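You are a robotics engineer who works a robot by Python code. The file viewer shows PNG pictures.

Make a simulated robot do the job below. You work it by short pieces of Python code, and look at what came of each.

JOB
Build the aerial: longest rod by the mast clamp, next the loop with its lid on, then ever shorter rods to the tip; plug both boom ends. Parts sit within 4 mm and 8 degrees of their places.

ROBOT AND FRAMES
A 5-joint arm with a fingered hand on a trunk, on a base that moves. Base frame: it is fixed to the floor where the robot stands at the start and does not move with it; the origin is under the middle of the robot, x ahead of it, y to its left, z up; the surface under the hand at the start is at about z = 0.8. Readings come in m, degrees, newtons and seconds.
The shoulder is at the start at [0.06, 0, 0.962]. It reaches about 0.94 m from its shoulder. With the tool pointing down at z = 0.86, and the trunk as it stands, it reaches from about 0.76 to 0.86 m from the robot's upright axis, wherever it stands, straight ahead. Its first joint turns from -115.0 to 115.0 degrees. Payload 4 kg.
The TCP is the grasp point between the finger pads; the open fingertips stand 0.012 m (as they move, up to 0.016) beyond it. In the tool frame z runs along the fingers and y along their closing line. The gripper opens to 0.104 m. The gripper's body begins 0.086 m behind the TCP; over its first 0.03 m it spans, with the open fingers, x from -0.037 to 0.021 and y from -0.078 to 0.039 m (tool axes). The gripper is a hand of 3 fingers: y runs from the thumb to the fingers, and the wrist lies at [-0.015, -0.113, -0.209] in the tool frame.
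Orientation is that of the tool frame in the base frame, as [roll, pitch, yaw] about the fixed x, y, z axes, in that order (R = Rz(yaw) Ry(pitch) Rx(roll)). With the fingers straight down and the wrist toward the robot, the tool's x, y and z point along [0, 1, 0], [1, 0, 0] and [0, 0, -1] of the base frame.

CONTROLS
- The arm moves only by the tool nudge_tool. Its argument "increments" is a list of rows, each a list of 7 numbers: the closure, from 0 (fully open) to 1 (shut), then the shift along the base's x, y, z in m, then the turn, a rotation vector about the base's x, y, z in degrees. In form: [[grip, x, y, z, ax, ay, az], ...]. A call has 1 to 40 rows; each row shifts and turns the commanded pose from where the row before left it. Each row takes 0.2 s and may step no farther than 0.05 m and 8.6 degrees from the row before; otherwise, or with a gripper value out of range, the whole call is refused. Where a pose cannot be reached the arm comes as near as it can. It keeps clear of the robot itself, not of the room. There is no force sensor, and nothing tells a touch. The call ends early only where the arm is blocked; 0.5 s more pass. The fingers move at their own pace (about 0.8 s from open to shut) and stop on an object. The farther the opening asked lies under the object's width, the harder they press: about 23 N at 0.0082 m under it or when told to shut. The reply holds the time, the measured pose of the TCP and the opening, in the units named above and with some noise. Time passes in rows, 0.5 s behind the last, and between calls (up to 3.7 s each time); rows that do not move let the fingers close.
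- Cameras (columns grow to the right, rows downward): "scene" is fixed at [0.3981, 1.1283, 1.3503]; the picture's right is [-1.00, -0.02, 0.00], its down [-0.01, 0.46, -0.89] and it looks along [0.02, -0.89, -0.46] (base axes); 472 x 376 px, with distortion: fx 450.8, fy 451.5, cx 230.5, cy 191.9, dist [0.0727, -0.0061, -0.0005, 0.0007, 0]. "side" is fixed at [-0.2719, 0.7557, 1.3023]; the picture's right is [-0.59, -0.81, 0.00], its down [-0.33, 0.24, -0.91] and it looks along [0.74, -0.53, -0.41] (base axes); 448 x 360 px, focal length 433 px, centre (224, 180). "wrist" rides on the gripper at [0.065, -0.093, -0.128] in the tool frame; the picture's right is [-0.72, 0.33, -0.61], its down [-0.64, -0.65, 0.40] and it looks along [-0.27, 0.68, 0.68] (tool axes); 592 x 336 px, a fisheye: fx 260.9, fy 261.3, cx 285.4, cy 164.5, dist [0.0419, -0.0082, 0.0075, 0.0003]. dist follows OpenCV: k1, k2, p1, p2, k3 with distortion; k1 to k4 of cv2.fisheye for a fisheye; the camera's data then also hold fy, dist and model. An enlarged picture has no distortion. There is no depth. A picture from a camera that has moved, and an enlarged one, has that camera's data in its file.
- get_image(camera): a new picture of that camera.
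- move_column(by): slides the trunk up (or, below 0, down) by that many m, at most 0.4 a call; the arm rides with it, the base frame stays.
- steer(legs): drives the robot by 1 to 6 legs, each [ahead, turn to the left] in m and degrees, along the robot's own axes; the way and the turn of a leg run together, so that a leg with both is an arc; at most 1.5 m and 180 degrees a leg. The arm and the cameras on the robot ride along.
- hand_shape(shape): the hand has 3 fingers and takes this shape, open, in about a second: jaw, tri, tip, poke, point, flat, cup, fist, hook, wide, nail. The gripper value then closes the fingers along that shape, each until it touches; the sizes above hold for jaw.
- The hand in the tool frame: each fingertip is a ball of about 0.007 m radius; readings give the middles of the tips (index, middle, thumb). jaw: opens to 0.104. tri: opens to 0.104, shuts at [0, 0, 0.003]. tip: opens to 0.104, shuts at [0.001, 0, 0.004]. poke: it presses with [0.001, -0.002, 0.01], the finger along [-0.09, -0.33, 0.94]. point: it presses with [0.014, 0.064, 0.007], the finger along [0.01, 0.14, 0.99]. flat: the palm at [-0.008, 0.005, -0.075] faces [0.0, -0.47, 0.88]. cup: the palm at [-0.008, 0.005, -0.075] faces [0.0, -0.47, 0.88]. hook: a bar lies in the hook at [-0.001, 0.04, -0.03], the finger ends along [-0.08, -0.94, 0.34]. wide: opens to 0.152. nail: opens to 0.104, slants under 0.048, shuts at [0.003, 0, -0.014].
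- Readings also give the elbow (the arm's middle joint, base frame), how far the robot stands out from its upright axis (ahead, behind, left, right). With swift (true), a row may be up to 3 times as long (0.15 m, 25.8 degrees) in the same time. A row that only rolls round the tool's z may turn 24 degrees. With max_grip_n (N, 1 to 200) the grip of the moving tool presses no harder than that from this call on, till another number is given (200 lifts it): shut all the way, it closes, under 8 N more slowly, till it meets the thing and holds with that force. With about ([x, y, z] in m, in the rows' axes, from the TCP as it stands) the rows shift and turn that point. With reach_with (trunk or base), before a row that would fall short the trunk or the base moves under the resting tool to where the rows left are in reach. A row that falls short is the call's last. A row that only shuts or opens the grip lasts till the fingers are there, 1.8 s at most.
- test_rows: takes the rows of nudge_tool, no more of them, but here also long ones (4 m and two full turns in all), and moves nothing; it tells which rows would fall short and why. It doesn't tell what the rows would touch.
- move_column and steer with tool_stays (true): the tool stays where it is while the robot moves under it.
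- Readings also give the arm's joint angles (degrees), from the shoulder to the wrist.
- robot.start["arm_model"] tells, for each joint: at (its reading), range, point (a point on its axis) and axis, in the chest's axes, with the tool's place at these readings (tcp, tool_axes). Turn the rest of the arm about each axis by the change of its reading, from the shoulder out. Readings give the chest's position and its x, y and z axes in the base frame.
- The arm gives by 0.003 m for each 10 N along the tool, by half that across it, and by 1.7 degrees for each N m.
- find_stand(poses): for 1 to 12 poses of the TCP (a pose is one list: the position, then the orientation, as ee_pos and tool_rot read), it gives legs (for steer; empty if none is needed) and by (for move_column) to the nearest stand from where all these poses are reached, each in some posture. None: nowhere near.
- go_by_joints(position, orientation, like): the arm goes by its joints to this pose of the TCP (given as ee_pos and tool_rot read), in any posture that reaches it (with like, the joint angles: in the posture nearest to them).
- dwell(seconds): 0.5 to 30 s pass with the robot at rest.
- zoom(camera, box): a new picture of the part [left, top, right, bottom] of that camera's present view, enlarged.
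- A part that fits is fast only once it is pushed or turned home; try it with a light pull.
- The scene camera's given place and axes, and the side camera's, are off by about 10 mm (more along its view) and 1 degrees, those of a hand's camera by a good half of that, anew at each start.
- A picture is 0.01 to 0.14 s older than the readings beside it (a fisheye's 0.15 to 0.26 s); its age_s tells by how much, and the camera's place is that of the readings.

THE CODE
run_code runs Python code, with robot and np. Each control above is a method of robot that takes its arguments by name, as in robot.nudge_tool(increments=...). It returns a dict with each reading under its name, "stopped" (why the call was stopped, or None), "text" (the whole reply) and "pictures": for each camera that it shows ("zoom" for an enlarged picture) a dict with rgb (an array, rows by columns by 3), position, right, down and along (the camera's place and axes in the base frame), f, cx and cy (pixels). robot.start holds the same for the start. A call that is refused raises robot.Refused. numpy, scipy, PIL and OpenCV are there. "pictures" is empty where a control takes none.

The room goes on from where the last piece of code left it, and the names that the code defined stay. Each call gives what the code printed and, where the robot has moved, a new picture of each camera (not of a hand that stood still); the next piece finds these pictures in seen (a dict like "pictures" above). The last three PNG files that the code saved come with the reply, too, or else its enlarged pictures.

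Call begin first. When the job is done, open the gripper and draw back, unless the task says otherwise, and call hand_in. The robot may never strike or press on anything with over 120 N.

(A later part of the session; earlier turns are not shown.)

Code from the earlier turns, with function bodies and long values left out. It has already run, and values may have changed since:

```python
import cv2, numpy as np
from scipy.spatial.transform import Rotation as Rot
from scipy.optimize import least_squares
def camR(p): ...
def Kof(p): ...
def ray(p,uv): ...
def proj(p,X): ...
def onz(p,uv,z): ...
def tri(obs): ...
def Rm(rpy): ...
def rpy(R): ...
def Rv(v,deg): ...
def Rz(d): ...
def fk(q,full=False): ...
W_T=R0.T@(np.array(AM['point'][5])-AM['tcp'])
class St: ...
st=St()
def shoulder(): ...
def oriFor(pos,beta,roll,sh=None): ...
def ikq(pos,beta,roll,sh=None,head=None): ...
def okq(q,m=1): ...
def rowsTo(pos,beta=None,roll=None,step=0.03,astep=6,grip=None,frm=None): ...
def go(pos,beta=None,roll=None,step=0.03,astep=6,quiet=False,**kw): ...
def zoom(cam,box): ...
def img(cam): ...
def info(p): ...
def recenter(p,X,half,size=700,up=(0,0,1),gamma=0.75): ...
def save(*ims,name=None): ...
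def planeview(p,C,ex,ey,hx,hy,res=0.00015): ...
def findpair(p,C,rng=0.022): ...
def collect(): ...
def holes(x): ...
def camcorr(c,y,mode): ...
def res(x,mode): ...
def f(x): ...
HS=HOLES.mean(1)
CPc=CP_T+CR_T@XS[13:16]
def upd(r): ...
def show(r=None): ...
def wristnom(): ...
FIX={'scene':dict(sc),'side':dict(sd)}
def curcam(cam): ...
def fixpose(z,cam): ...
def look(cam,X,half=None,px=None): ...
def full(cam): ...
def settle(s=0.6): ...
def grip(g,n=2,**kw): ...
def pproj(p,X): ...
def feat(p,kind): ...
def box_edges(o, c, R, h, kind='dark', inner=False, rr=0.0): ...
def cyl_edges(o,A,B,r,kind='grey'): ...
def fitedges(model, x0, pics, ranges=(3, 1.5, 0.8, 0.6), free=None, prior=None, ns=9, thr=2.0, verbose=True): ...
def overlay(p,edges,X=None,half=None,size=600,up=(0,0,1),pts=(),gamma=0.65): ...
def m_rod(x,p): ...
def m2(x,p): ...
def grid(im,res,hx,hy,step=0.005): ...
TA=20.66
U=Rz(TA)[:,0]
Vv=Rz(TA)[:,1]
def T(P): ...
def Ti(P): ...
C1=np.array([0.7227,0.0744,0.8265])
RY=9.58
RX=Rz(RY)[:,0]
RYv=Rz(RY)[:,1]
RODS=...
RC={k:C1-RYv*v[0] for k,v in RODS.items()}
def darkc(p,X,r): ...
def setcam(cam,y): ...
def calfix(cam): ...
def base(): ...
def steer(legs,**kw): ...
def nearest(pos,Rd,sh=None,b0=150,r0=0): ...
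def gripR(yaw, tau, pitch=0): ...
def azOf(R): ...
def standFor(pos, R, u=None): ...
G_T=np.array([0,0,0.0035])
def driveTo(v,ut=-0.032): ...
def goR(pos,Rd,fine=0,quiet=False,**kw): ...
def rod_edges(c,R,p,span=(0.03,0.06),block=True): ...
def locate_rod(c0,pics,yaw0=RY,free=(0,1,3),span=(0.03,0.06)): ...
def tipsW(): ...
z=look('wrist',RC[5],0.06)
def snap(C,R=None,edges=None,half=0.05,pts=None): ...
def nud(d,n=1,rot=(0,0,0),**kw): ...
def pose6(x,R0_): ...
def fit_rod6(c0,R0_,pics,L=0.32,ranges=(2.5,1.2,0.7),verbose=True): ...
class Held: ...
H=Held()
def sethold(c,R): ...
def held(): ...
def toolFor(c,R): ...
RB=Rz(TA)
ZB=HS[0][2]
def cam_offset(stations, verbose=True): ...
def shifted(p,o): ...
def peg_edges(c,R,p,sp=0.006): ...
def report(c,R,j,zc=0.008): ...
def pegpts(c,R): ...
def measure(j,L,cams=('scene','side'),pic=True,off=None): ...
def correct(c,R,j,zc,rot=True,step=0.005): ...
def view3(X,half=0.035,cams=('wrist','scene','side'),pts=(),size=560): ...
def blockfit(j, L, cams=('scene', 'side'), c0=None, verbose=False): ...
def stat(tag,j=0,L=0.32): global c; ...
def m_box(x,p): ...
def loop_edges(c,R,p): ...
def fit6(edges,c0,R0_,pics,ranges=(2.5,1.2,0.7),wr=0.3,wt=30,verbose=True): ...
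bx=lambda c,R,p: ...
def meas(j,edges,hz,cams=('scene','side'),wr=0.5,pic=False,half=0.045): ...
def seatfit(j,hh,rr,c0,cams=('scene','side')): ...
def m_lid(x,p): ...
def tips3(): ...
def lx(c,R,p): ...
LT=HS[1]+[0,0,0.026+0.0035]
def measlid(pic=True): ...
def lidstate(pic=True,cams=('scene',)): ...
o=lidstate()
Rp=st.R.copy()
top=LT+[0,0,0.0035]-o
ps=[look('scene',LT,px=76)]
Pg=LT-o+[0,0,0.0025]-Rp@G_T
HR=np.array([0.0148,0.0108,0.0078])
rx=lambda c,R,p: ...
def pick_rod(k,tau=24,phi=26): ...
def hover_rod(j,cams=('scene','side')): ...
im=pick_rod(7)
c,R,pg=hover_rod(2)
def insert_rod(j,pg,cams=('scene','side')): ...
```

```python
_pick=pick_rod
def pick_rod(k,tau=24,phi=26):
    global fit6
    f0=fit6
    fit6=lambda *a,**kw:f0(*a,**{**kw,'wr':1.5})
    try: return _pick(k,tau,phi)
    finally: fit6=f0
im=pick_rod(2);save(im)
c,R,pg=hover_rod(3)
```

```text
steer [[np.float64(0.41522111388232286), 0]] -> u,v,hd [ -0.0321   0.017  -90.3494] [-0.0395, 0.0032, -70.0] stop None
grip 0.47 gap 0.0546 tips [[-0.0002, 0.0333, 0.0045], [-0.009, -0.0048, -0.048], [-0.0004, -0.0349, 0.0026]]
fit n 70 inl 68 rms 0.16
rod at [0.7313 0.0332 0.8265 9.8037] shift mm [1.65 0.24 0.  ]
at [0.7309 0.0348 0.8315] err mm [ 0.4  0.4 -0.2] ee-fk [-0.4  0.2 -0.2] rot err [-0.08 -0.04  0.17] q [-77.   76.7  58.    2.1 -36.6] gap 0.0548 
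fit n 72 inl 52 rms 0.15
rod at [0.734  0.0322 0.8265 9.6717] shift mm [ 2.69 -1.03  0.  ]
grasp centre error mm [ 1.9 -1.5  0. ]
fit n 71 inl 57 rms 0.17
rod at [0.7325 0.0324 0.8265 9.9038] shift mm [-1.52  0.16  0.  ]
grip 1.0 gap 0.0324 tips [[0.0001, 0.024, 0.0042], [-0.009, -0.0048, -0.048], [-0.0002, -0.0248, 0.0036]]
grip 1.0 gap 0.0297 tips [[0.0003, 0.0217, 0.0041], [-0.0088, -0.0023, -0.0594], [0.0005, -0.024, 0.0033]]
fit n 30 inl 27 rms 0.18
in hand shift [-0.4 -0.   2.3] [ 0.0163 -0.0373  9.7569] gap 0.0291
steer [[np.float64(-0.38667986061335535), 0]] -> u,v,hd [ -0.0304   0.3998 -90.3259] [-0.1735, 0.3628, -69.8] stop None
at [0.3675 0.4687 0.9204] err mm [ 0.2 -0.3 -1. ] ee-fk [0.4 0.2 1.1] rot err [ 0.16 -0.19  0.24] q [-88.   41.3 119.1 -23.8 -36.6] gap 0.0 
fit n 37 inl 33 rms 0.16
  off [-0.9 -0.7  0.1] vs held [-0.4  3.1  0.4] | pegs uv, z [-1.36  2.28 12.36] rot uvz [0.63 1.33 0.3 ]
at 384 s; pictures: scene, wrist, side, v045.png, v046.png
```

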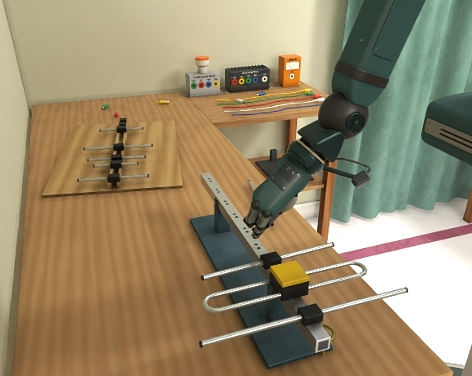

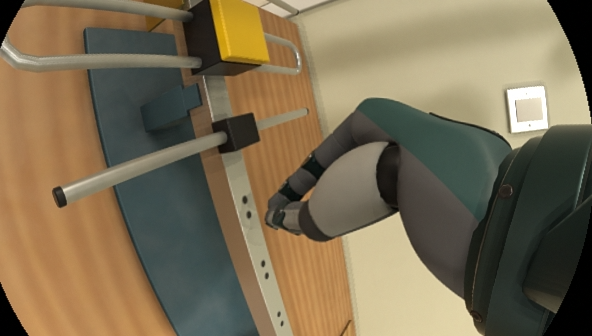

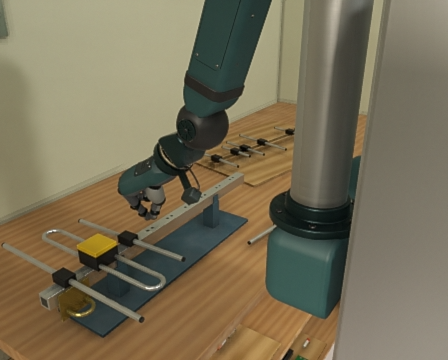

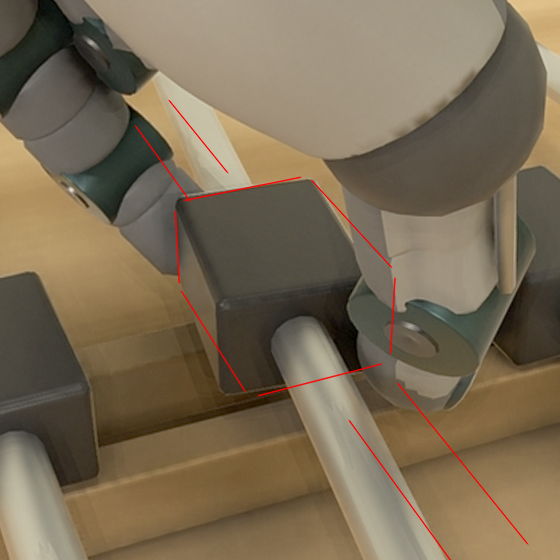

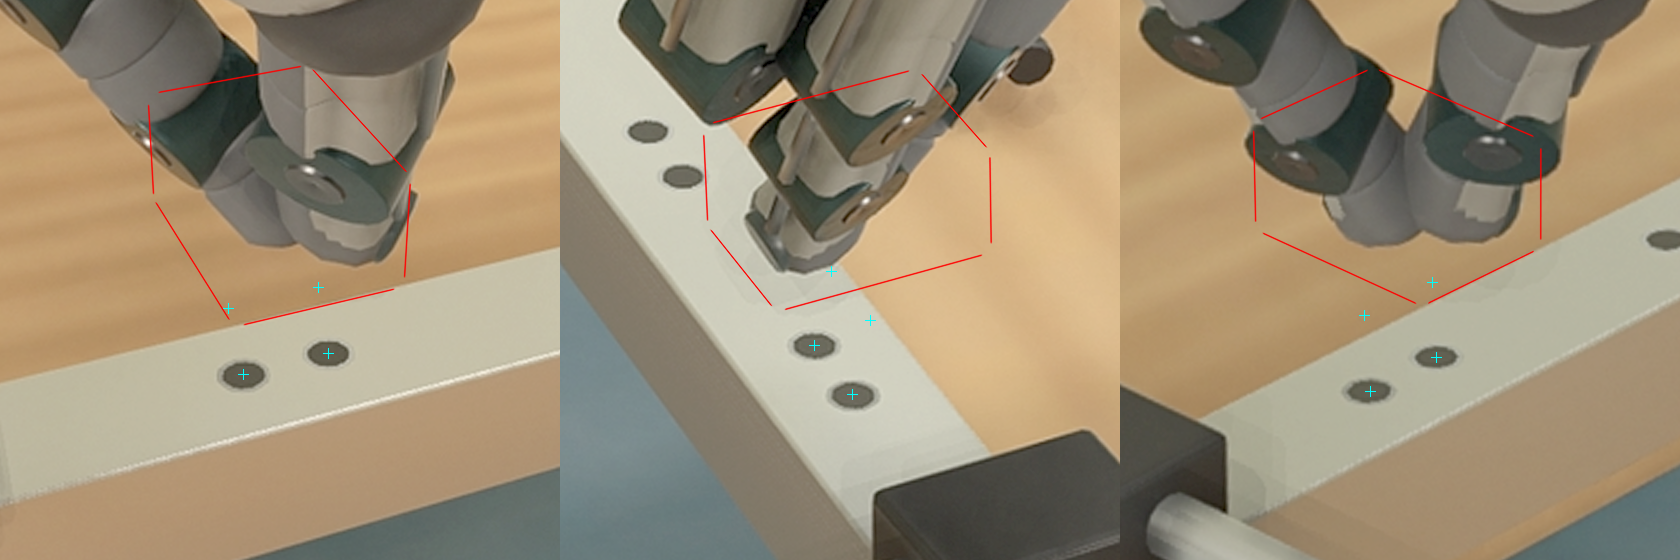

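```python
nud([0,0,0.09],6);grip(0.0,1)
print(T(onz(FIX['side'],[(249,243),(275,226)],0.805)),T(onz(FIX['scene'],[(250,180)],0.805)))
goR(Ti([0.42,0.10,1.04]),oriFor(Ti([0.42,0.10,1.04]),170,0)[0]);settle()
w=full('wrist');a=fixpose(zoom('scene',[150,110,330,260]),'scene');b=fixpose(zoom('side',[170,150,340,290]),'side')
save(w,a,b)
```

```text
grip 0.0 gap 0.0989 tips [[0.0007, 0.0593, 0.0013], [-0.0079, -0.0036, -0.0474], [-0.0005, -0.0592, 0.0022]]
[[0.4015 0.1304 0.805 ]
 [0.3888 0.037  0.805 ]] [[ 0.3576 -0.0931  0.805 ]]
at [0.3584 0.2426 1.0422] err mm [0.7 0.9 2.2] ee-fk [ 0.6 -1.2  0.5] rot err [ 0.04 -0.3  -0.41] q [-60.7  31.2  98.8  39.7   0.5] gap 0.0989
at 394 s; pictures: scene, wrist, side, v047.png
```

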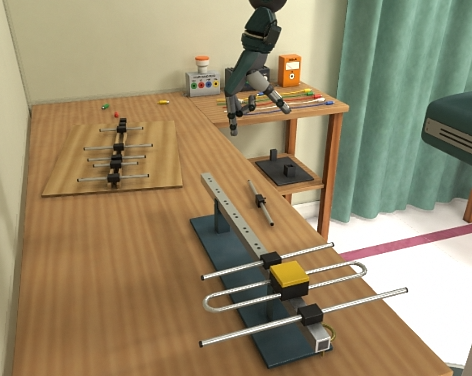

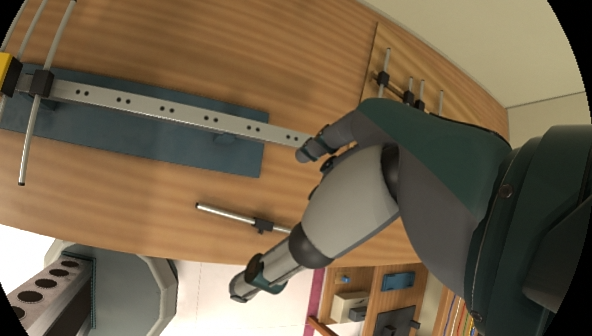

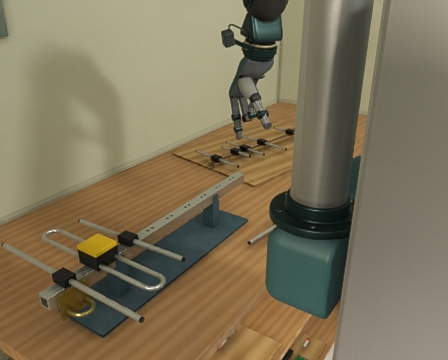

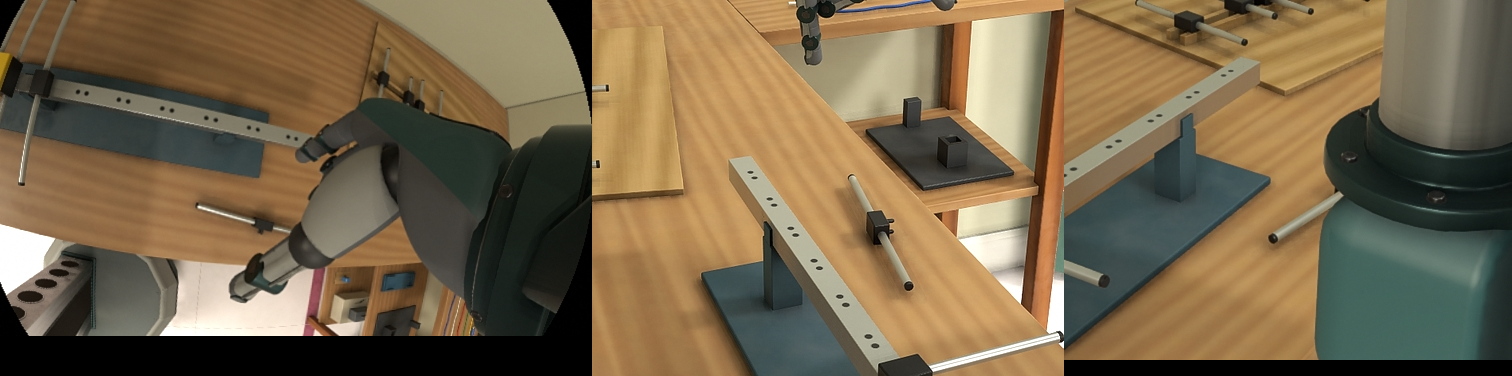

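```python
driveTo(0.17)
P=Ti([0.39,-0.06,0.97]);goR(P,oriFor(P,178,0)[0]);settle()
X=Ti([0.378,0.02,0.811])
FP=[look('wrist',X,0.12),look('wrist',X,0.05),look('scene',X,px=76),look('side',X,px=76)]
im,G=planeview(FP[0],X,-Vv,-U,0.13,0.06,0.00025)
save(grid(im,0.00025,0.13,0.06,0.01),overlay(FP[2],[],X,0.05,480),overlay(FP[3],[],X,0.05,480))
```

```text
steer [[np.float64(0.22972094925646794), 0]] -> u,v,hd [ -0.0322   0.1723 -90.4781] [-0.0878, 0.1483, -69.9] stop None
at [0.3867 0.0815 0.9696] err mm [ 0.6  0.  -0.4] ee-fk [ 0.4 -0.9  0.6] rot err [-0.    0.02 -0.19] q [-66.4  36.6 104.6  36.8   0.2] gap 0.0989
at 398 s; pictures: scene, wrist, side, v048.png
```

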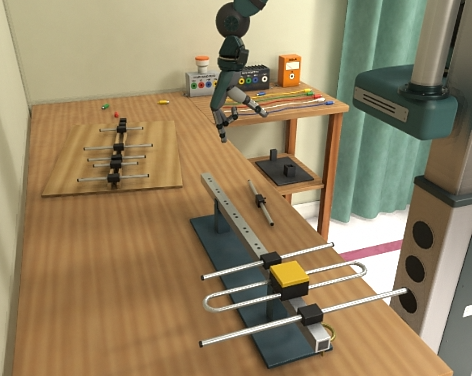

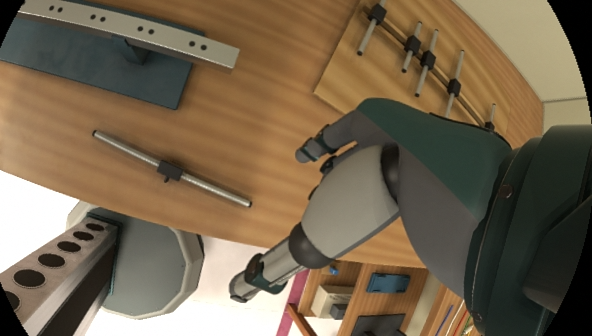

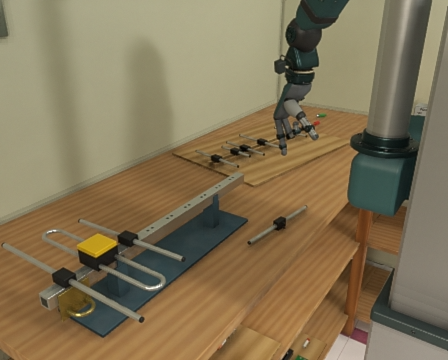

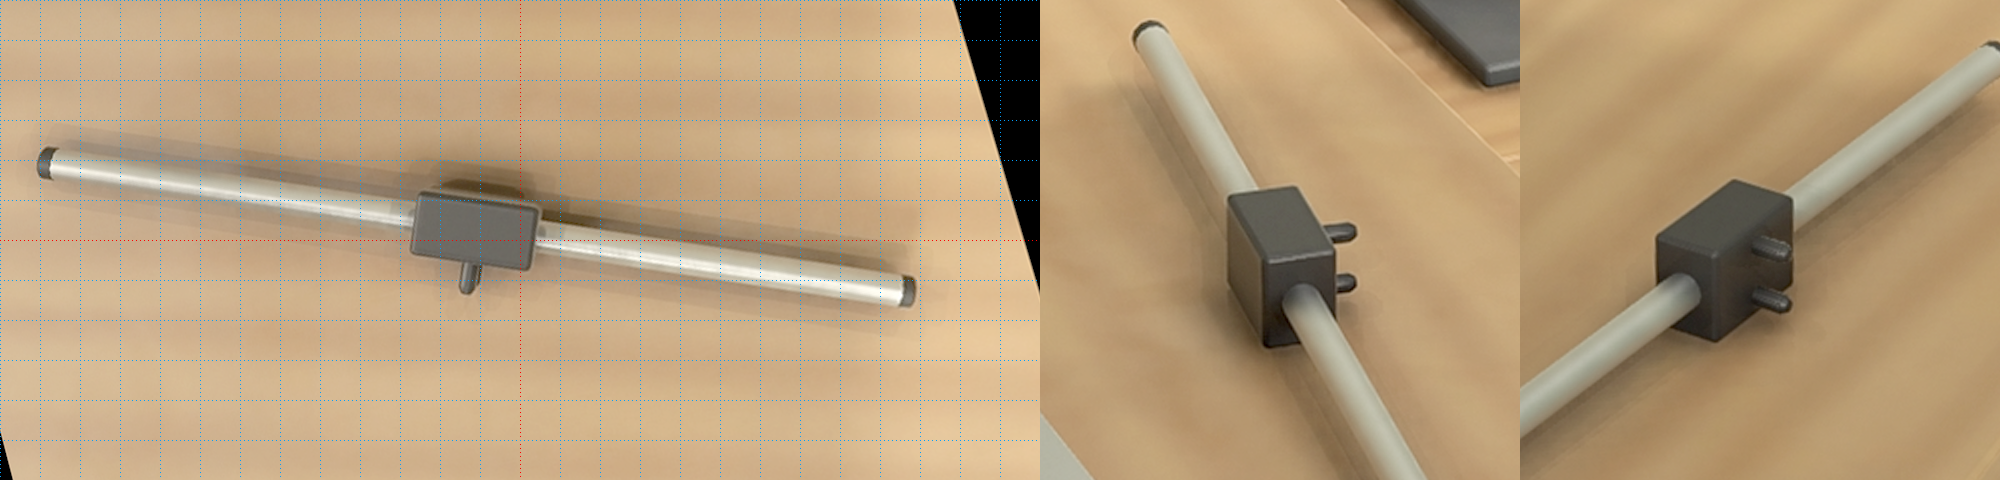

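```python
def sideR(yaw):  # yaw: world azimuth of the block's top normal
    Z=Rz(yaw)[:,0];Xp=Rz(yaw)[:,1];return np.array([Xp,np.cross(Z,Xp),Z]).T
yawF=TA-np.degrees(np.arctan2(0.3975-0.365,0.1405+0.0788));print(yawF-TA)
m=lambda x,p:rx(x[:3],sideR(yawF),p)
xF=fitedges(m,Ti([0.3812,0.031,0.811]),FP[2:],ranges=(3,1.5,0.7));print(T(xF))
xW=fitedges(m,xF,FP[1:2],free=(0,1),ranges=(3,1.5,0.7));print(T(xW))
save(*[overlay(p,rx(xF,sideR(yawF),p),xF,0.035,480) for p in FP[1:]])
RF=sideR(yawF)
def revR(tau,eps): return gripR(yawF+180,tau,eps)
for tau in(-7,7):
  for eps in(-6,6):
    Rg=revR(tau,eps);Pg=xF+RF[:,0]*0.034-Rg@G_T;v=standFor(Pg,Rg);sh=Ti([base()[0],v-0.06,st.cp[2]])
    b,ro,e=nearest(Pg,Rg,sh,220,170 if tau>0 else -170);ro=(ro+180)%360-180
    print(tau,eps,'v',round(v,3),'b,ro',round(b,1),round(ro,1),e.round(2),ikq(Pg,b,ro,sh),'y',T(Rg[:,1]),'cam',T(Pg+Rg@CPc),'wrist',T(Pg+Rg@W_T))
```

```text
-8.429809618039958
fit n 97 inl 94 rms 0.13
[0.3819 0.029  0.8101]
fit n 44 inl 32 rms 0.15
[0.3797 0.0314 0.8101]
-7 -6 v 0.146 b,ro 223.5 -169.9 [ 0.  0. -0.] [ -90.1721   71.2048   75.6945   76.5978 -169.8616] y [-0.9838  0.1458  0.1045] cam [0.4925 0.0001 0.9416] wrist [0.5262 0.0834 1.0063]
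-7 6 v 0.13 b,ro 211.7 -166.7 [ 0.  0. -0.] [ -92.7297   63.2704   89.5018   58.8822 -166.6522] y [-0.9838  0.1458 -0.1045] cam [0.463  0.0045 0.9624] wrist [0.483  0.0898 1.0301]
7 -6 v 0.256 b,ro 223.5 169.9 [ 0.  0. -0.] [-73.9155  72.7502  71.0223  79.7251 169.8555] y [-0.9838  0.1458  0.1045] cam [ 0.4861 -0.0324  0.9262] wrist [0.519  0.0321 1.01  ]
7 6 v 0.274 b,ro 211.7 166.6 [ 0.  0. -0.] [-71.3557  64.8682  84.3655  62.4213 166.6429] y [-0.9838  0.1458 -0.1045] cam [ 0.4597 -0.0285  0.947 ] wrist [0.475  0.0386 1.0337]
at 398 s; pictures: v049.png
```

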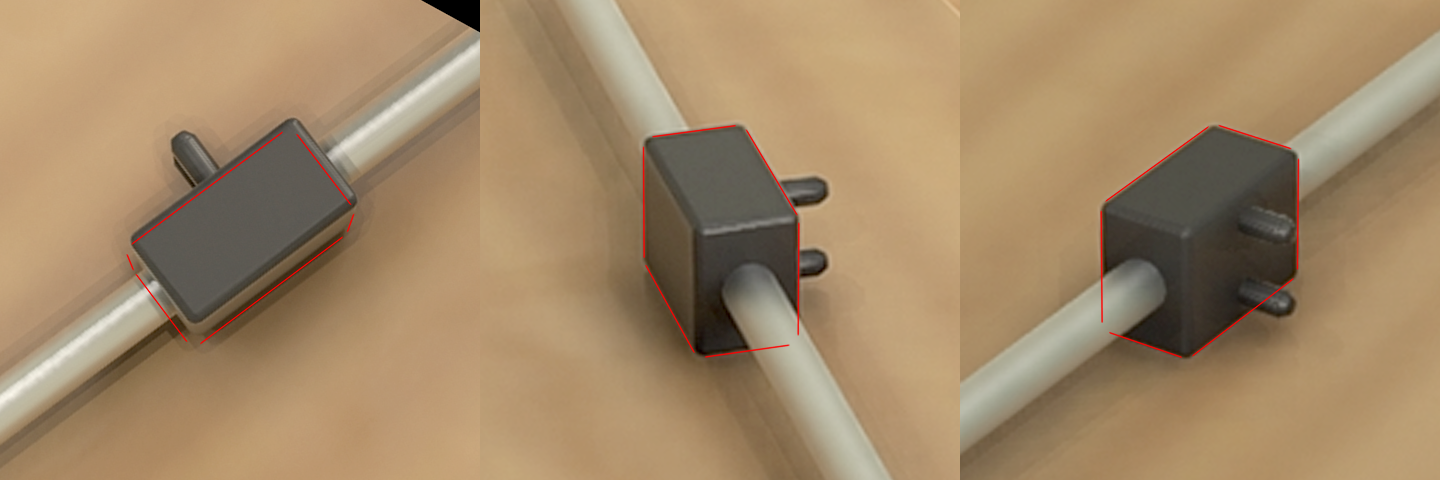

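```python
Rg=revR(8.5,-6);Xg=xF+RF[:,0]*0.038;Pg=Xg+[0,0,0.001]-Rg@G_T
go(Ti([0.38,T(st.pos)[1],1.03]),quiet=True)
driveTo(standFor(Pg,Rg))
upd(robot.hand_shape(shape='tri'));st.grip=0;grip(0.73,1)
b,ro,e=nearest(Pg,Rg,None,222,168);print(b,ro,e)
go(Pg+[0,0,0.2],195,0,quiet=True);go(Pg+[0,0,0.2],195,ro,astep=7);go(Pg+[0,0,0.16],b,ro)
go(Pg+[0,0,0.035],b,ro,step=0.015);settle()
FP=[look('wrist',xF,0.07),look('scene',Xg+[0,0,0.015],px=76),look('side',Xg+[0,0,0.015],px=76)]
save(*[overlay(p,rx(xF,RF,p),Xg+[0,0,0.01],0.06,560,pts=tips3()) for p in FP])
```

```text
steer [[np.float64(-0.10027432500204364), 0]] -> u,v,hd [ -0.0314   0.2714 -90.5036] [-0.1289, 0.245, -69.5] stop None
grip 0.73 gap 0.0274 tips [[0.0087, 0.019, 0.0022], [-0.0093, 0.019, 0.0029], [-0.0001, -0.0175, 0.0023]]
223.73051511152838 167.75950576950908 [-0.0266 -0.0011  0.0288]
t 410.1 fk [0.3393 0.1988 1.0139] ee [0.3393, 0.1993, 1.0138] rot [-157.6, 3.1, -75.6] gap 0.0297 q [-72.3  29.5 107.6  57.9 167.6] b 195.0 chest [-0.1251  0.2434  1.2085] hd -69.84 stop None
  err mm [-0.1908  0.1536 -0.575 ] deg [0.0379 0.0106 0.1751]
t 411.6 fk [0.3385 0.1985 0.9749] ee [0.3396, 0.1992, 0.9751] rot [174.0, 8.3, -78.9] gap 0.0297 q [-72.3  52.8  79.9  91.1 168. ] b 223.8 chest [-0.1251  0.2434  1.2084] hd -69.84 stop None
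  err mm [-0.9998 -0.1105  0.4133] deg [-0.1737  0.0591 -0.1462]
t 413.9 fk [0.3403 0.1987 0.8493] ee [0.3413, 0.1994, 0.8503] rot [174.0, 8.3, -78.9] gap 0.0297 q [-72.3  68.3  73.   82.3 167.9] b 223.6 chest [-0.1251  0.2434  1.2084] hd -69.84 stop None
  err mm [ 0.7765  0.0431 -0.1851] deg [-0.0978 -0.1266 -0.0675]
at 415 s; pictures: scene, wrist, side, v050.png
```

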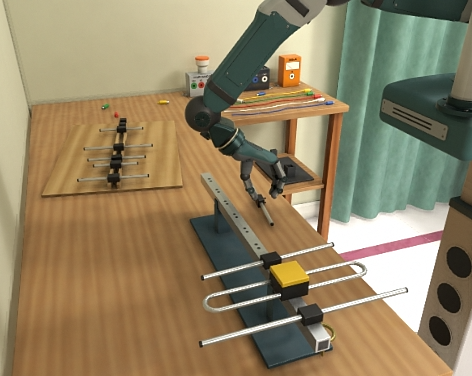

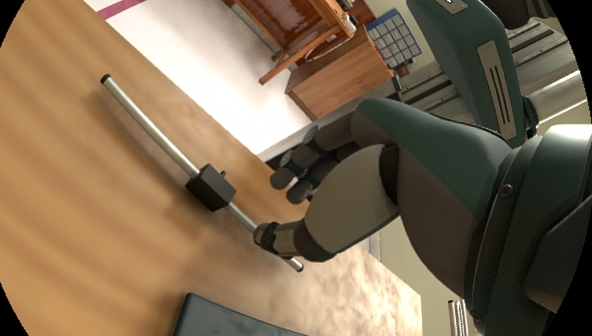

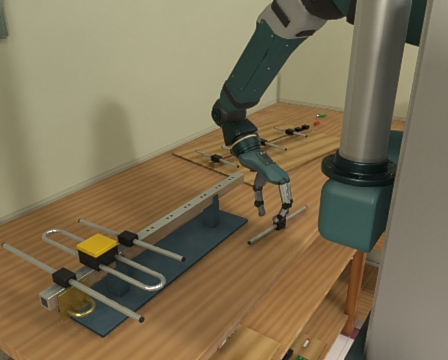

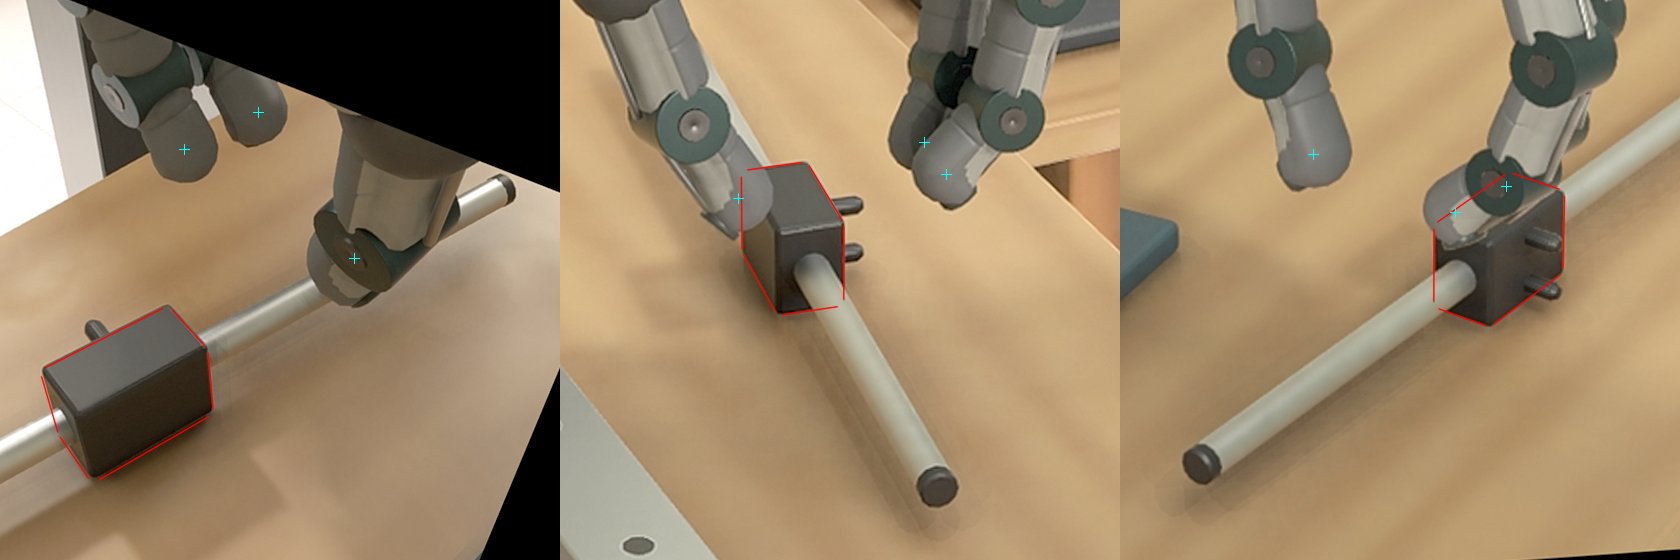

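```python
grip(0.79,2)
go(Pg+[0,0,0.008],b,ro,step=0.008,quiet=True);settle(0.5);go(Pg,b,ro,step=0.003);settle(0.6)
print((tips3()-xF)@RF*1000)
FP=[look('wrist',(xF+Xg)/2,0.07),look('scene',Xg,px=76),look('side',Xg,px=76)]
save(*[overlay(p,rx(xF,RF,p),(Xg+xF)/2,0.05,560,pts=tips3()) for p in FP])
```

```text
grip 0.79 gap 0.0203 tips [[0.0089, 0.0175, 0.0048], [-0.0085, 0.0184, 0.0036], [-0.0003, -0.0177, 0.0028]]
t 418.6 fk [0.3399 0.1982 0.8143] ee [0.3404, 0.1975, 0.8153] rot [173.8, 8.7, -78.7] gap 0.0216 q [-72.2  73.4  69.3  81.2 167.5] b 223.9 chest [-0.1251  0.2435  1.2084] hd -69.84 stop None
  err mm [ 0.3573 -0.4324 -0.2371] deg [0.1687 0.1857 0.1309]
[[ 28.8651  -0.0152 -17.4502]
 [ 45.8834   3.8713 -17.9806]
 [ 37.7019  -0.9788  19.9393]]
at 419 s; pictures: scene, wrist, side, v051.png
```

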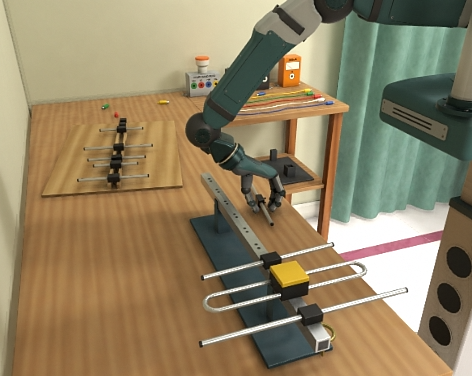

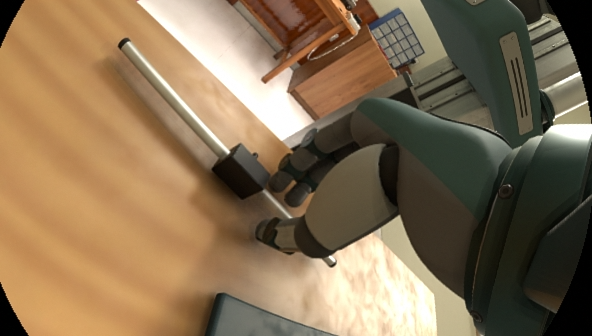

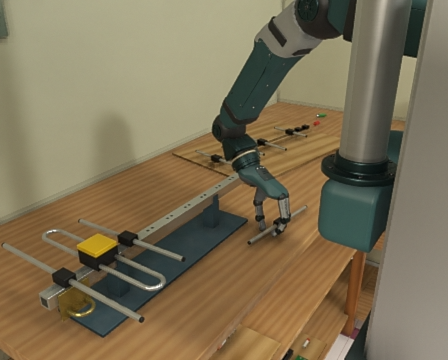

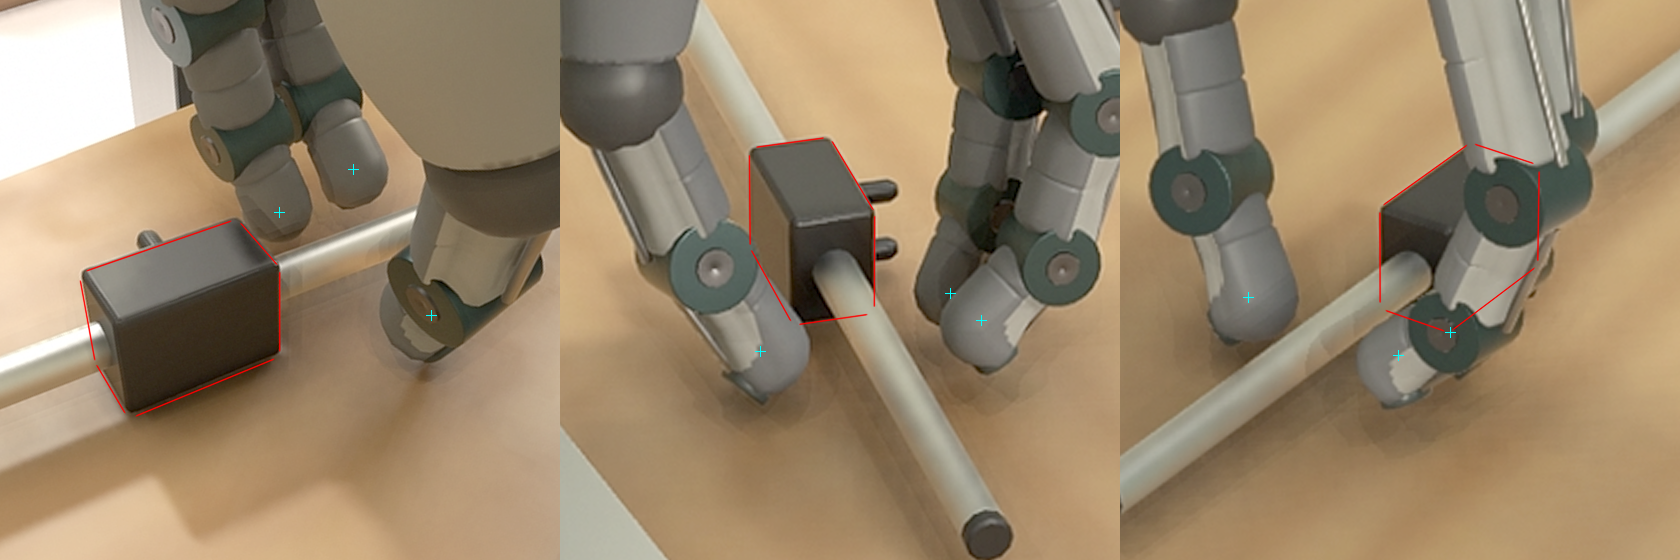

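```python
sethold(xF,RF)
grip(1.0,1,max_grip_n=5);settle(0.8);grip(1.0,2,max_grip_n=8)
nud([0,0,0.006],3);settle(1.5);show()
c,R=held();FP=[look('wrist',c,0.07),look('scene',Xg,px=76),look('side',Xg,px=76)]
c2,R2=fit6(rx,c,R,FP,wr=0.03,ranges=(3,1.5,0.7));print((c2-c)@R*1000,np.degrees(Rot.from_matrix(R.T@R2).as_rotvec()))
save(*[overlay(p,rod_edges(c2,R2,p,(0.05,0.1)),(Xg+xF)/2,0.05,560,pts=tips3()) for p in FP])
```

```text
grip 1.0 gap 0.0027 tips [[0.0087, 0.0072, 0.0034], [-0.0097, 0.0069, 0.004], [0.0006, -0.0127, 0.0027]]
grip 1.0 gap 0.001 tips [[0.0088, 0.0065, 0.0043], [-0.0091, 0.0068, 0.0046], [-0.0004, -0.0107, 0.0023]]
t 424.5 fk [0.3397 0.1982 0.8204] ee [0.3405, 0.199, 0.8216] rot [173.8, 8.7, -78.6] gap 0.0009 q [-72.2  72.5  70.   81.4 167.5] b 223.9 chest [-0.1251  0.2435  1.2084] hd -69.84 stop None
fit n 112 inl 92 rms 0.16
[0.1812 1.0315 0.6264] [ 3.5065 -3.1838  0.3581]
at 424 s; pictures: scene, wrist, side, v052.png
```

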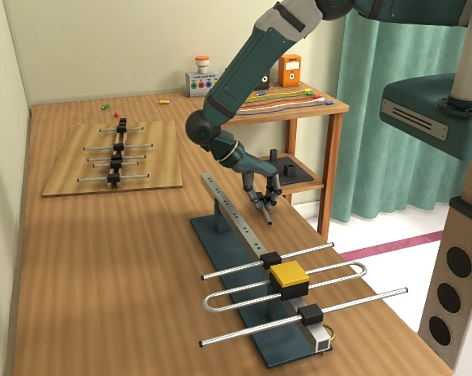

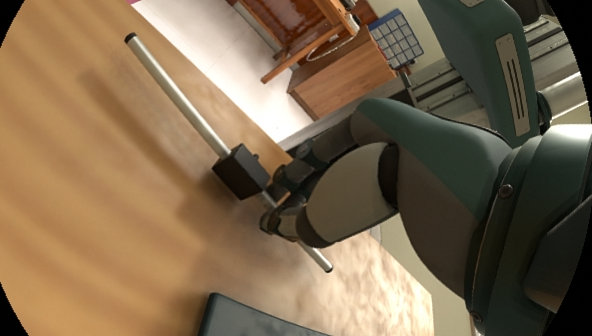

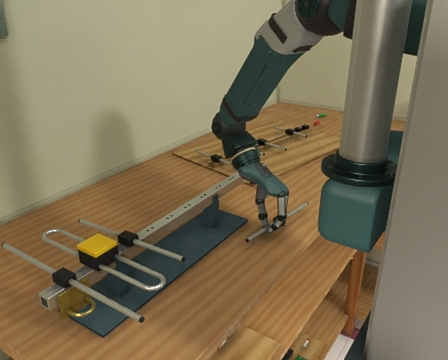

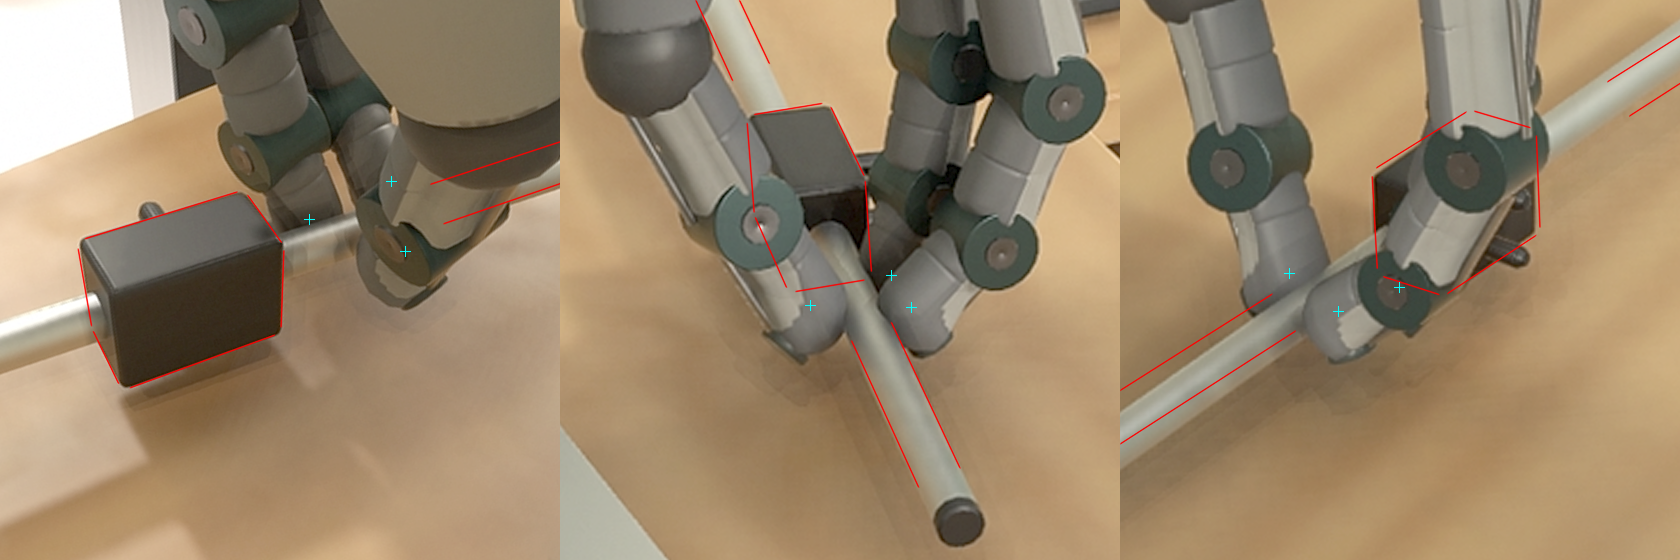

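```python
sethold(c2,R2);settle(10)
def inhand(edges,wr=0.05,wt=150,pic=False,half=0.06,ranges=(3,1.5,0.7)):
    c,R=held();z=look('wrist',c,half*1.15);c2,R2=fit6(edges,c,R,[z],wr=wr,wt=wt,ranges=ranges)
    print('in-hand change',((c2-c)@R*1000).round(1),np.degrees(Rot.from_matrix(R.T@R2).as_rotvec()).round(1),'gap',st.r['finger_gap'])
    im=overlay(z,edges(c2,R2,z),c2,half,600)
    if pic: save(im)
    return c2,R2,im
re2=lambda c,R,p:rx(c,R,p)+cyl_edges(np.array(p['position']),c+R@[-0.025,0,0],c+R@[-0.06,0,0],0.0038)
c,R,im1=inhand(re2)
nud([0,0,0.045],6)
go(st.pos,182,167,astep=4);settle(0.5)
c,R,im2=inhand(re2);save(im1,im2);print(R)
```

```text
fit n 61 inl 58 rms 0.08
in-hand change [ 0.4 -0.  -1.1] [-3.5  0.3 -2.8] gap 0.0006
t 438.6 fk [0.3396 0.1986 0.8655] ee [0.339, 0.1991, 0.8671] rot [-144.8, 0.4, -74.5] gap 0.0011 q [-72.2  44.3 116.7  21.  166.8] b 182.0 chest [-0.1251  0.2435  1.2084] hd -69.84 stop None
  err mm [0.2391 0.4618 0.0417] deg [-0.0019 -0.0004  0.2646]
fit n 70 inl 64 rms 0.13
in-hand change [ 0.3  0.3 -2.2] [-3.7 -2.5 -3.2] gap 0.0011
[[-0.0725 -0.6728  0.7362]
 [ 0.9935  0.0162  0.1127]
 [-0.0878  0.7396  0.6673]]
at 439 s; pictures: scene, wrist, side, v053.png
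```

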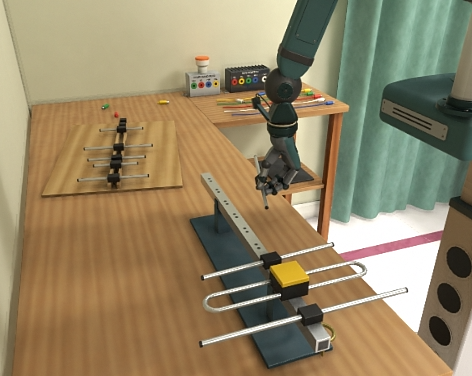

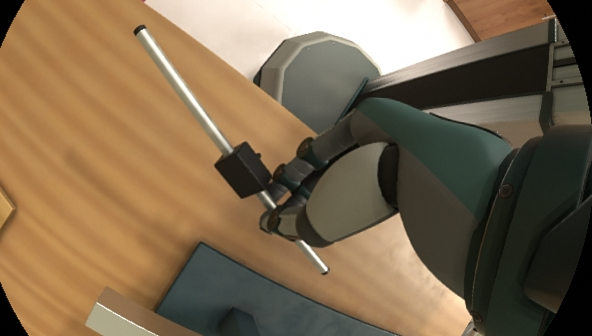

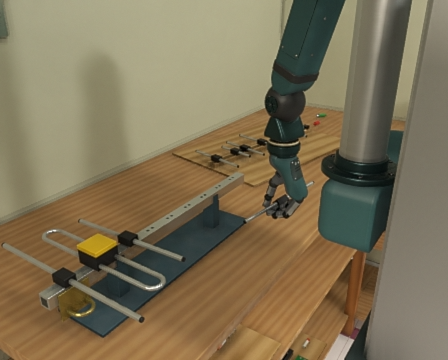

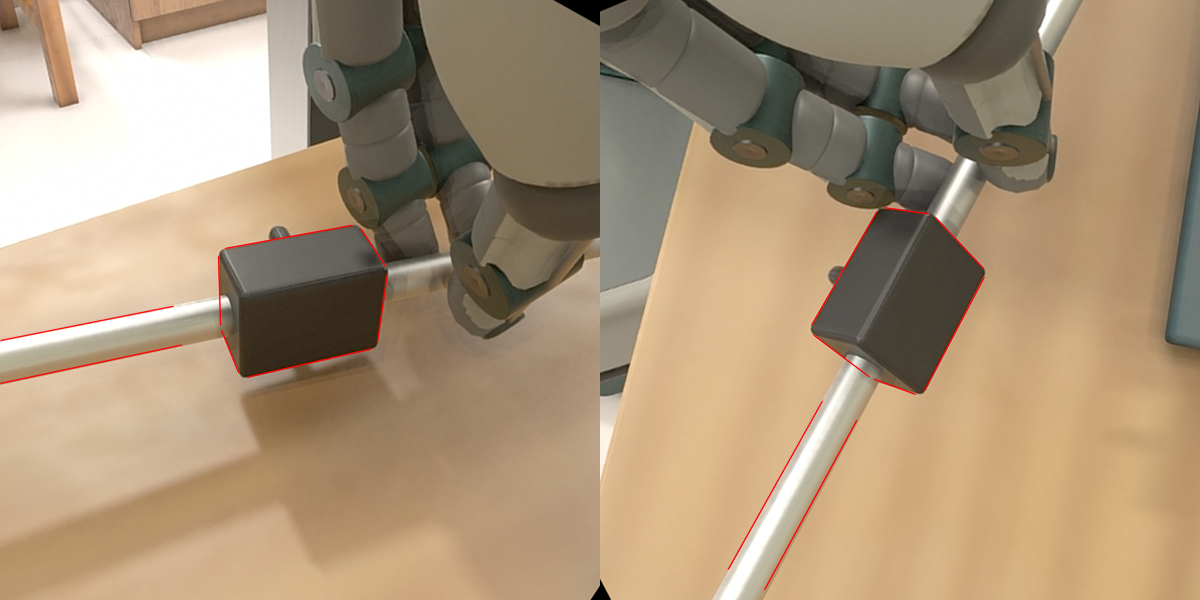

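```python
sethold(c,R)
CT=C1-RYv*0.268;CT[2]=0.8187+0.0135
nud([0,0,0.015],2)
driveTo(-0.235)
go(Ti([0.46,-0.36,0.89]),180,150,step=0.02,astep=4,quiet=True)
go(Ti([0.48,-0.40,0.89]),180,92,step=0.02,astep=5,quiet=True)
def solve_axis(ct):
    def f(x):
        R=oriFor(x[:3],x[3],x[4])[0];return np.r_[(x[:3]+R@H.c-ct)*1000,(R@H.R[:,0]+RX)*100]
    s=least_squares(f,np.r_[ct-RX*0.038,180,90]);R=oriFor(s.x[:3],s.x[3],s.x[4])[0]@H.R
    print('tool',s.x,'roll deg',np.degrees(np.arcsin(R[2,2])),'q',ikq(s.x[:3],s.x[3],s.x[4]));return s.x
settle(0.5);c,R,im1=inhand(re2);sethold(c,R)
s=solve_axis(CT+[0,0,0.03]);go(s[:3]+[0,0,0.02],s[3],s[4],step=0.02,quiet=True);go(s[:3],s[3],s[4],step=0.01);settle(0.5)
c,R,im1=inhand(re2);sethold(c,R)
z=look('wrist',CT+[0,0,0.012],0.075);a=look('scene',CT,px=76);b_=look('side',CT,px=76)
rail=lambda: [(C1-[0,0,0.0078]+RX*t-RYv*0.22,C1-[0,0,0.0078]+RX*t-RYv*0.35) for t in(-0.006,0.006)]
save(*[overlay(p,re2(c,R,p)+rail(),CT+[0,0,0.015],0.06,600) for p in(z,a,b_)])
```

```text
steer [[np.float64(0.506948806527743), 0]] -> u,v,hd [ -0.0356  -0.2352 -90.5687] [0.0509, -0.2343, -69.9] stop None
fit n 68 inl 63 rms 0.15
in-hand change [0.6 2.  2.1] [-4.7  5.1 -4.4] gap 0.0013
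tool [  0.7331  -0.1999   0.8656 191.8452  73.5093] roll deg 49.93154666977733 q None
Traceback (most recent call last):
  File "code66", line 14, in <module>
    s=solve_axis(CT+[0,0,0.03]);go(s[:3]+[0,0,0.02],s[3],s[4],step=0.02,quiet=True);go(s[:3],s[3],s[4],step=0.01);settle(0.5)
                                ~~^^^^^^^^^^^^^^^^^^^^^^^^^^^^^^^^^^^^^^^^^^^^^^^^^
  File "code5", line 50, in go
    rows,end=rowsTo(pos,beta,roll,step,astep)
             ~~~~~~^^^^^^^^^^^^^^^^^^^^^^^^^^
  File "code5", line 45, in rowsTo
    if not okq(q,0): raise Exception('unreachable %s %s %s %s'%(p,b,ro,q))
                     ^^^^^^^^^^^^^^^^^^^^^^^^^^^^^^^^^^^^^^^^^^^^^^^^^^^^^
Exception: unreachable [ 0.7331 -0.1999  0.8856] 191.84517080779182 73.50925514982042 None
at 448 s; pictures: scene, wrist, side, 745_zoom.png
```

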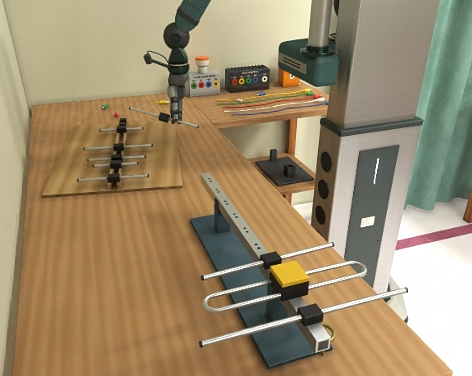

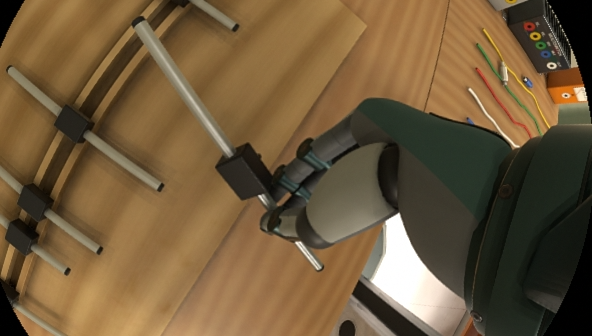

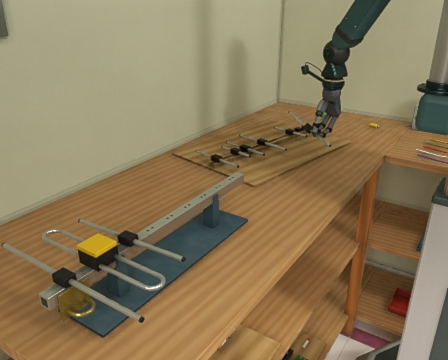

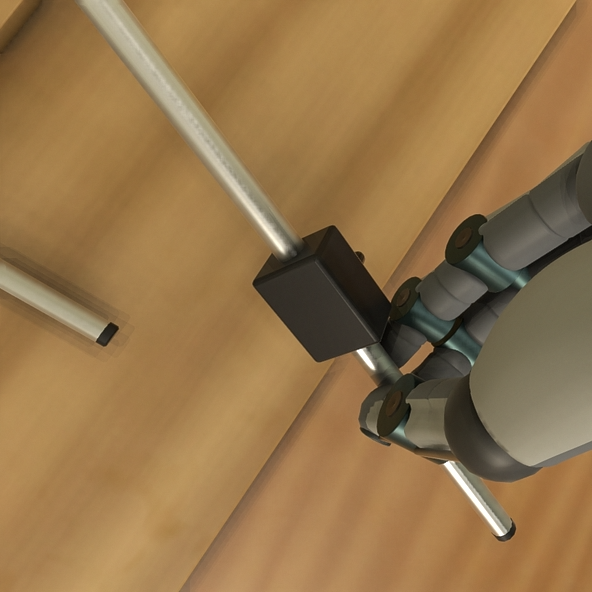

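```python
def column(by,**kw):
    r=robot.move_column(by=float(by),**kw);st.cl=[];upd(r);show();return r
def solve_b(ct,beta):
    def f(x):
        R=oriFor(x[:3],beta,x[3])[0];return np.r_[(x[:3]+R@H.c-ct)*1000,(R@H.R[:,0])@RYv*100]
    s=least_squares(f,np.r_[ct-RX*0.038,80]);R=oriFor(s.x[:3],beta,s.x[3])[0]@H.R
    print('tool',s.x,'roll deg %.1f tilt %.1f'%(np.degrees(np.arcsin(R[2,2])),np.degrees(np.arcsin(R[2,0]))),'q',ikq(s.x[:3],beta,s.x[3]));return np.r_[s.x[:3],beta,s.x[3]]
for b_ in(184,186,188,190): solve_b(CT,b_)
column(-0.11,tool_stays=True)
for b_ in(184,186,188,190): solve_b(CT,b_)
```

```text
tool [ 0.7329 -0.1999  0.8308 73.5614] roll deg 48.6 tilt -7.8 q [-74.3166  89.4828  24.3159  70.2013  73.5614]
tool [ 0.7329 -0.1999  0.8321 73.5382] roll deg 49.1 tilt -5.8 q None
tool [ 0.7329 -0.1999  0.8333 73.5218] roll deg 49.4 tilt -3.8 q None
tool [ 0.733  -0.1999  0.8345 73.5121] roll deg 49.7 tilt -1.8 q None
t 450.0 fk [ 0.59   -0.2056  0.8906] ee [0.5908, -0.2057, 0.89] rot [-143.0, 0.1, 3.2] gap 0.0013 q [-75.3  36.8  98.2  45.1  92.1] b 180.1 chest [ 0.0486 -0.2332  1.101 ] hd -69.91 stop None
tool [ 0.7329 -0.1999  0.8309 73.5879] roll deg 48.6 tilt -7.8 q [-74.3428  73.8643  37.3418  72.7939  73.5879]
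tool [ 0.7329 -0.1999  0.8321 73.5648] roll deg 49.1 tilt -5.8 q [-74.3415  77.4532  30.1454  78.4014  73.5648]
tool [ 0.7329 -0.1999  0.8333 73.5485] roll deg 49.4 tilt -3.8 q [-74.3406  84.9055  15.4333  87.6612  73.5485]
tool [ 0.733  -0.1999  0.8345 73.5389] roll deg 49.7 tilt -1.8 q None
at 450 s; pictures: scene, wrist, side
```

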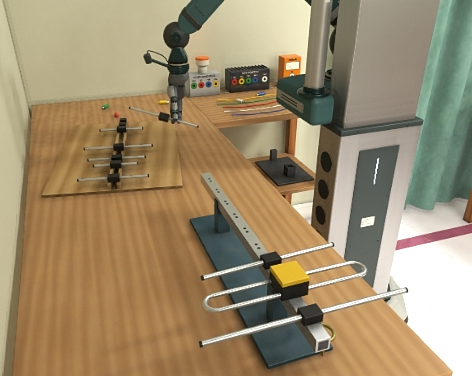

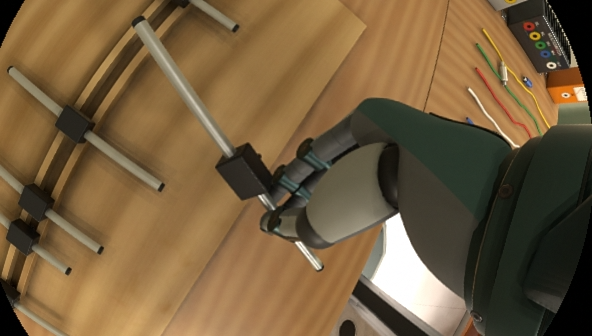

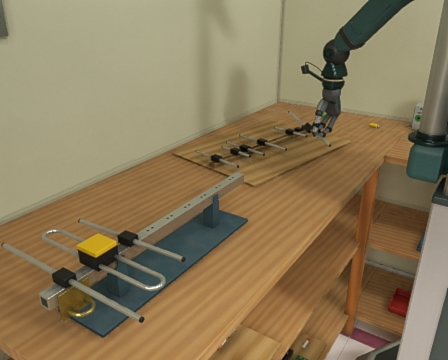

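```python
s=solve_b(CT+[0,0,0.022],186)
go(st.pos,186,s[4],astep=4,quiet=True)
go(s[:3]+[0,0,0.02],186,s[4],step=0.02,quiet=True);go(s[:3],186,s[4],step=0.01);settle(0.5)
c,R,im1=inhand(re2);sethold(c,R)
z=look('wrist',CT+[0,0,0.012],0.075);a=look('scene',CT,px=76);b_=look('side',CT,px=76)
rail=lambda: [(C1-[0,0,0.0078]+RX*t-RYv*0.22,C1-[0,0,0.0078]+RX*t-RYv*0.35) for t in(-0.006,0.006)]
print((c-CT)@Rz(RY)*1000,Rz(-RY)@R)
save(*[overlay(p,re2(c,R,p)+rail(),CT+[0,0,0.012],0.06,600) for p in(z,a,b_)])
```

```text
tool [ 0.7329 -0.1999  0.8541 73.5648] roll deg 49.1 tilt -5.8 q [-74.3415  75.2303  30.9181  79.8516  73.5648]
t 454.7 fk [ 0.7327 -0.2004  0.8542] ee [0.7345, -0.2006, 0.8562] rot [-141.4, 5.6, 20.9] gap 0.0013 q [-74.3  74.9  31.5  79.5  73.6] b 185.9 chest [ 0.0486 -0.2332  1.101 ] hd -69.91 stop None
  err mm [-0.221  -0.4886  0.1498] deg [-0.0022 -0.0798 -0.0683]
fit n 64 inl 63 rms 0.13
in-hand change [-0.2  0.7  0.6] [-2.1  1.  -1.9] gap 0.0013
[ 0.3753  0.4855 24.4252] [[-0.9901 -0.0989 -0.0997]
 [ 0.0152 -0.7814  0.6239]
 [-0.1396  0.6162  0.7751]]
at 455 s; pictures: scene, wrist, side, v054.png
```

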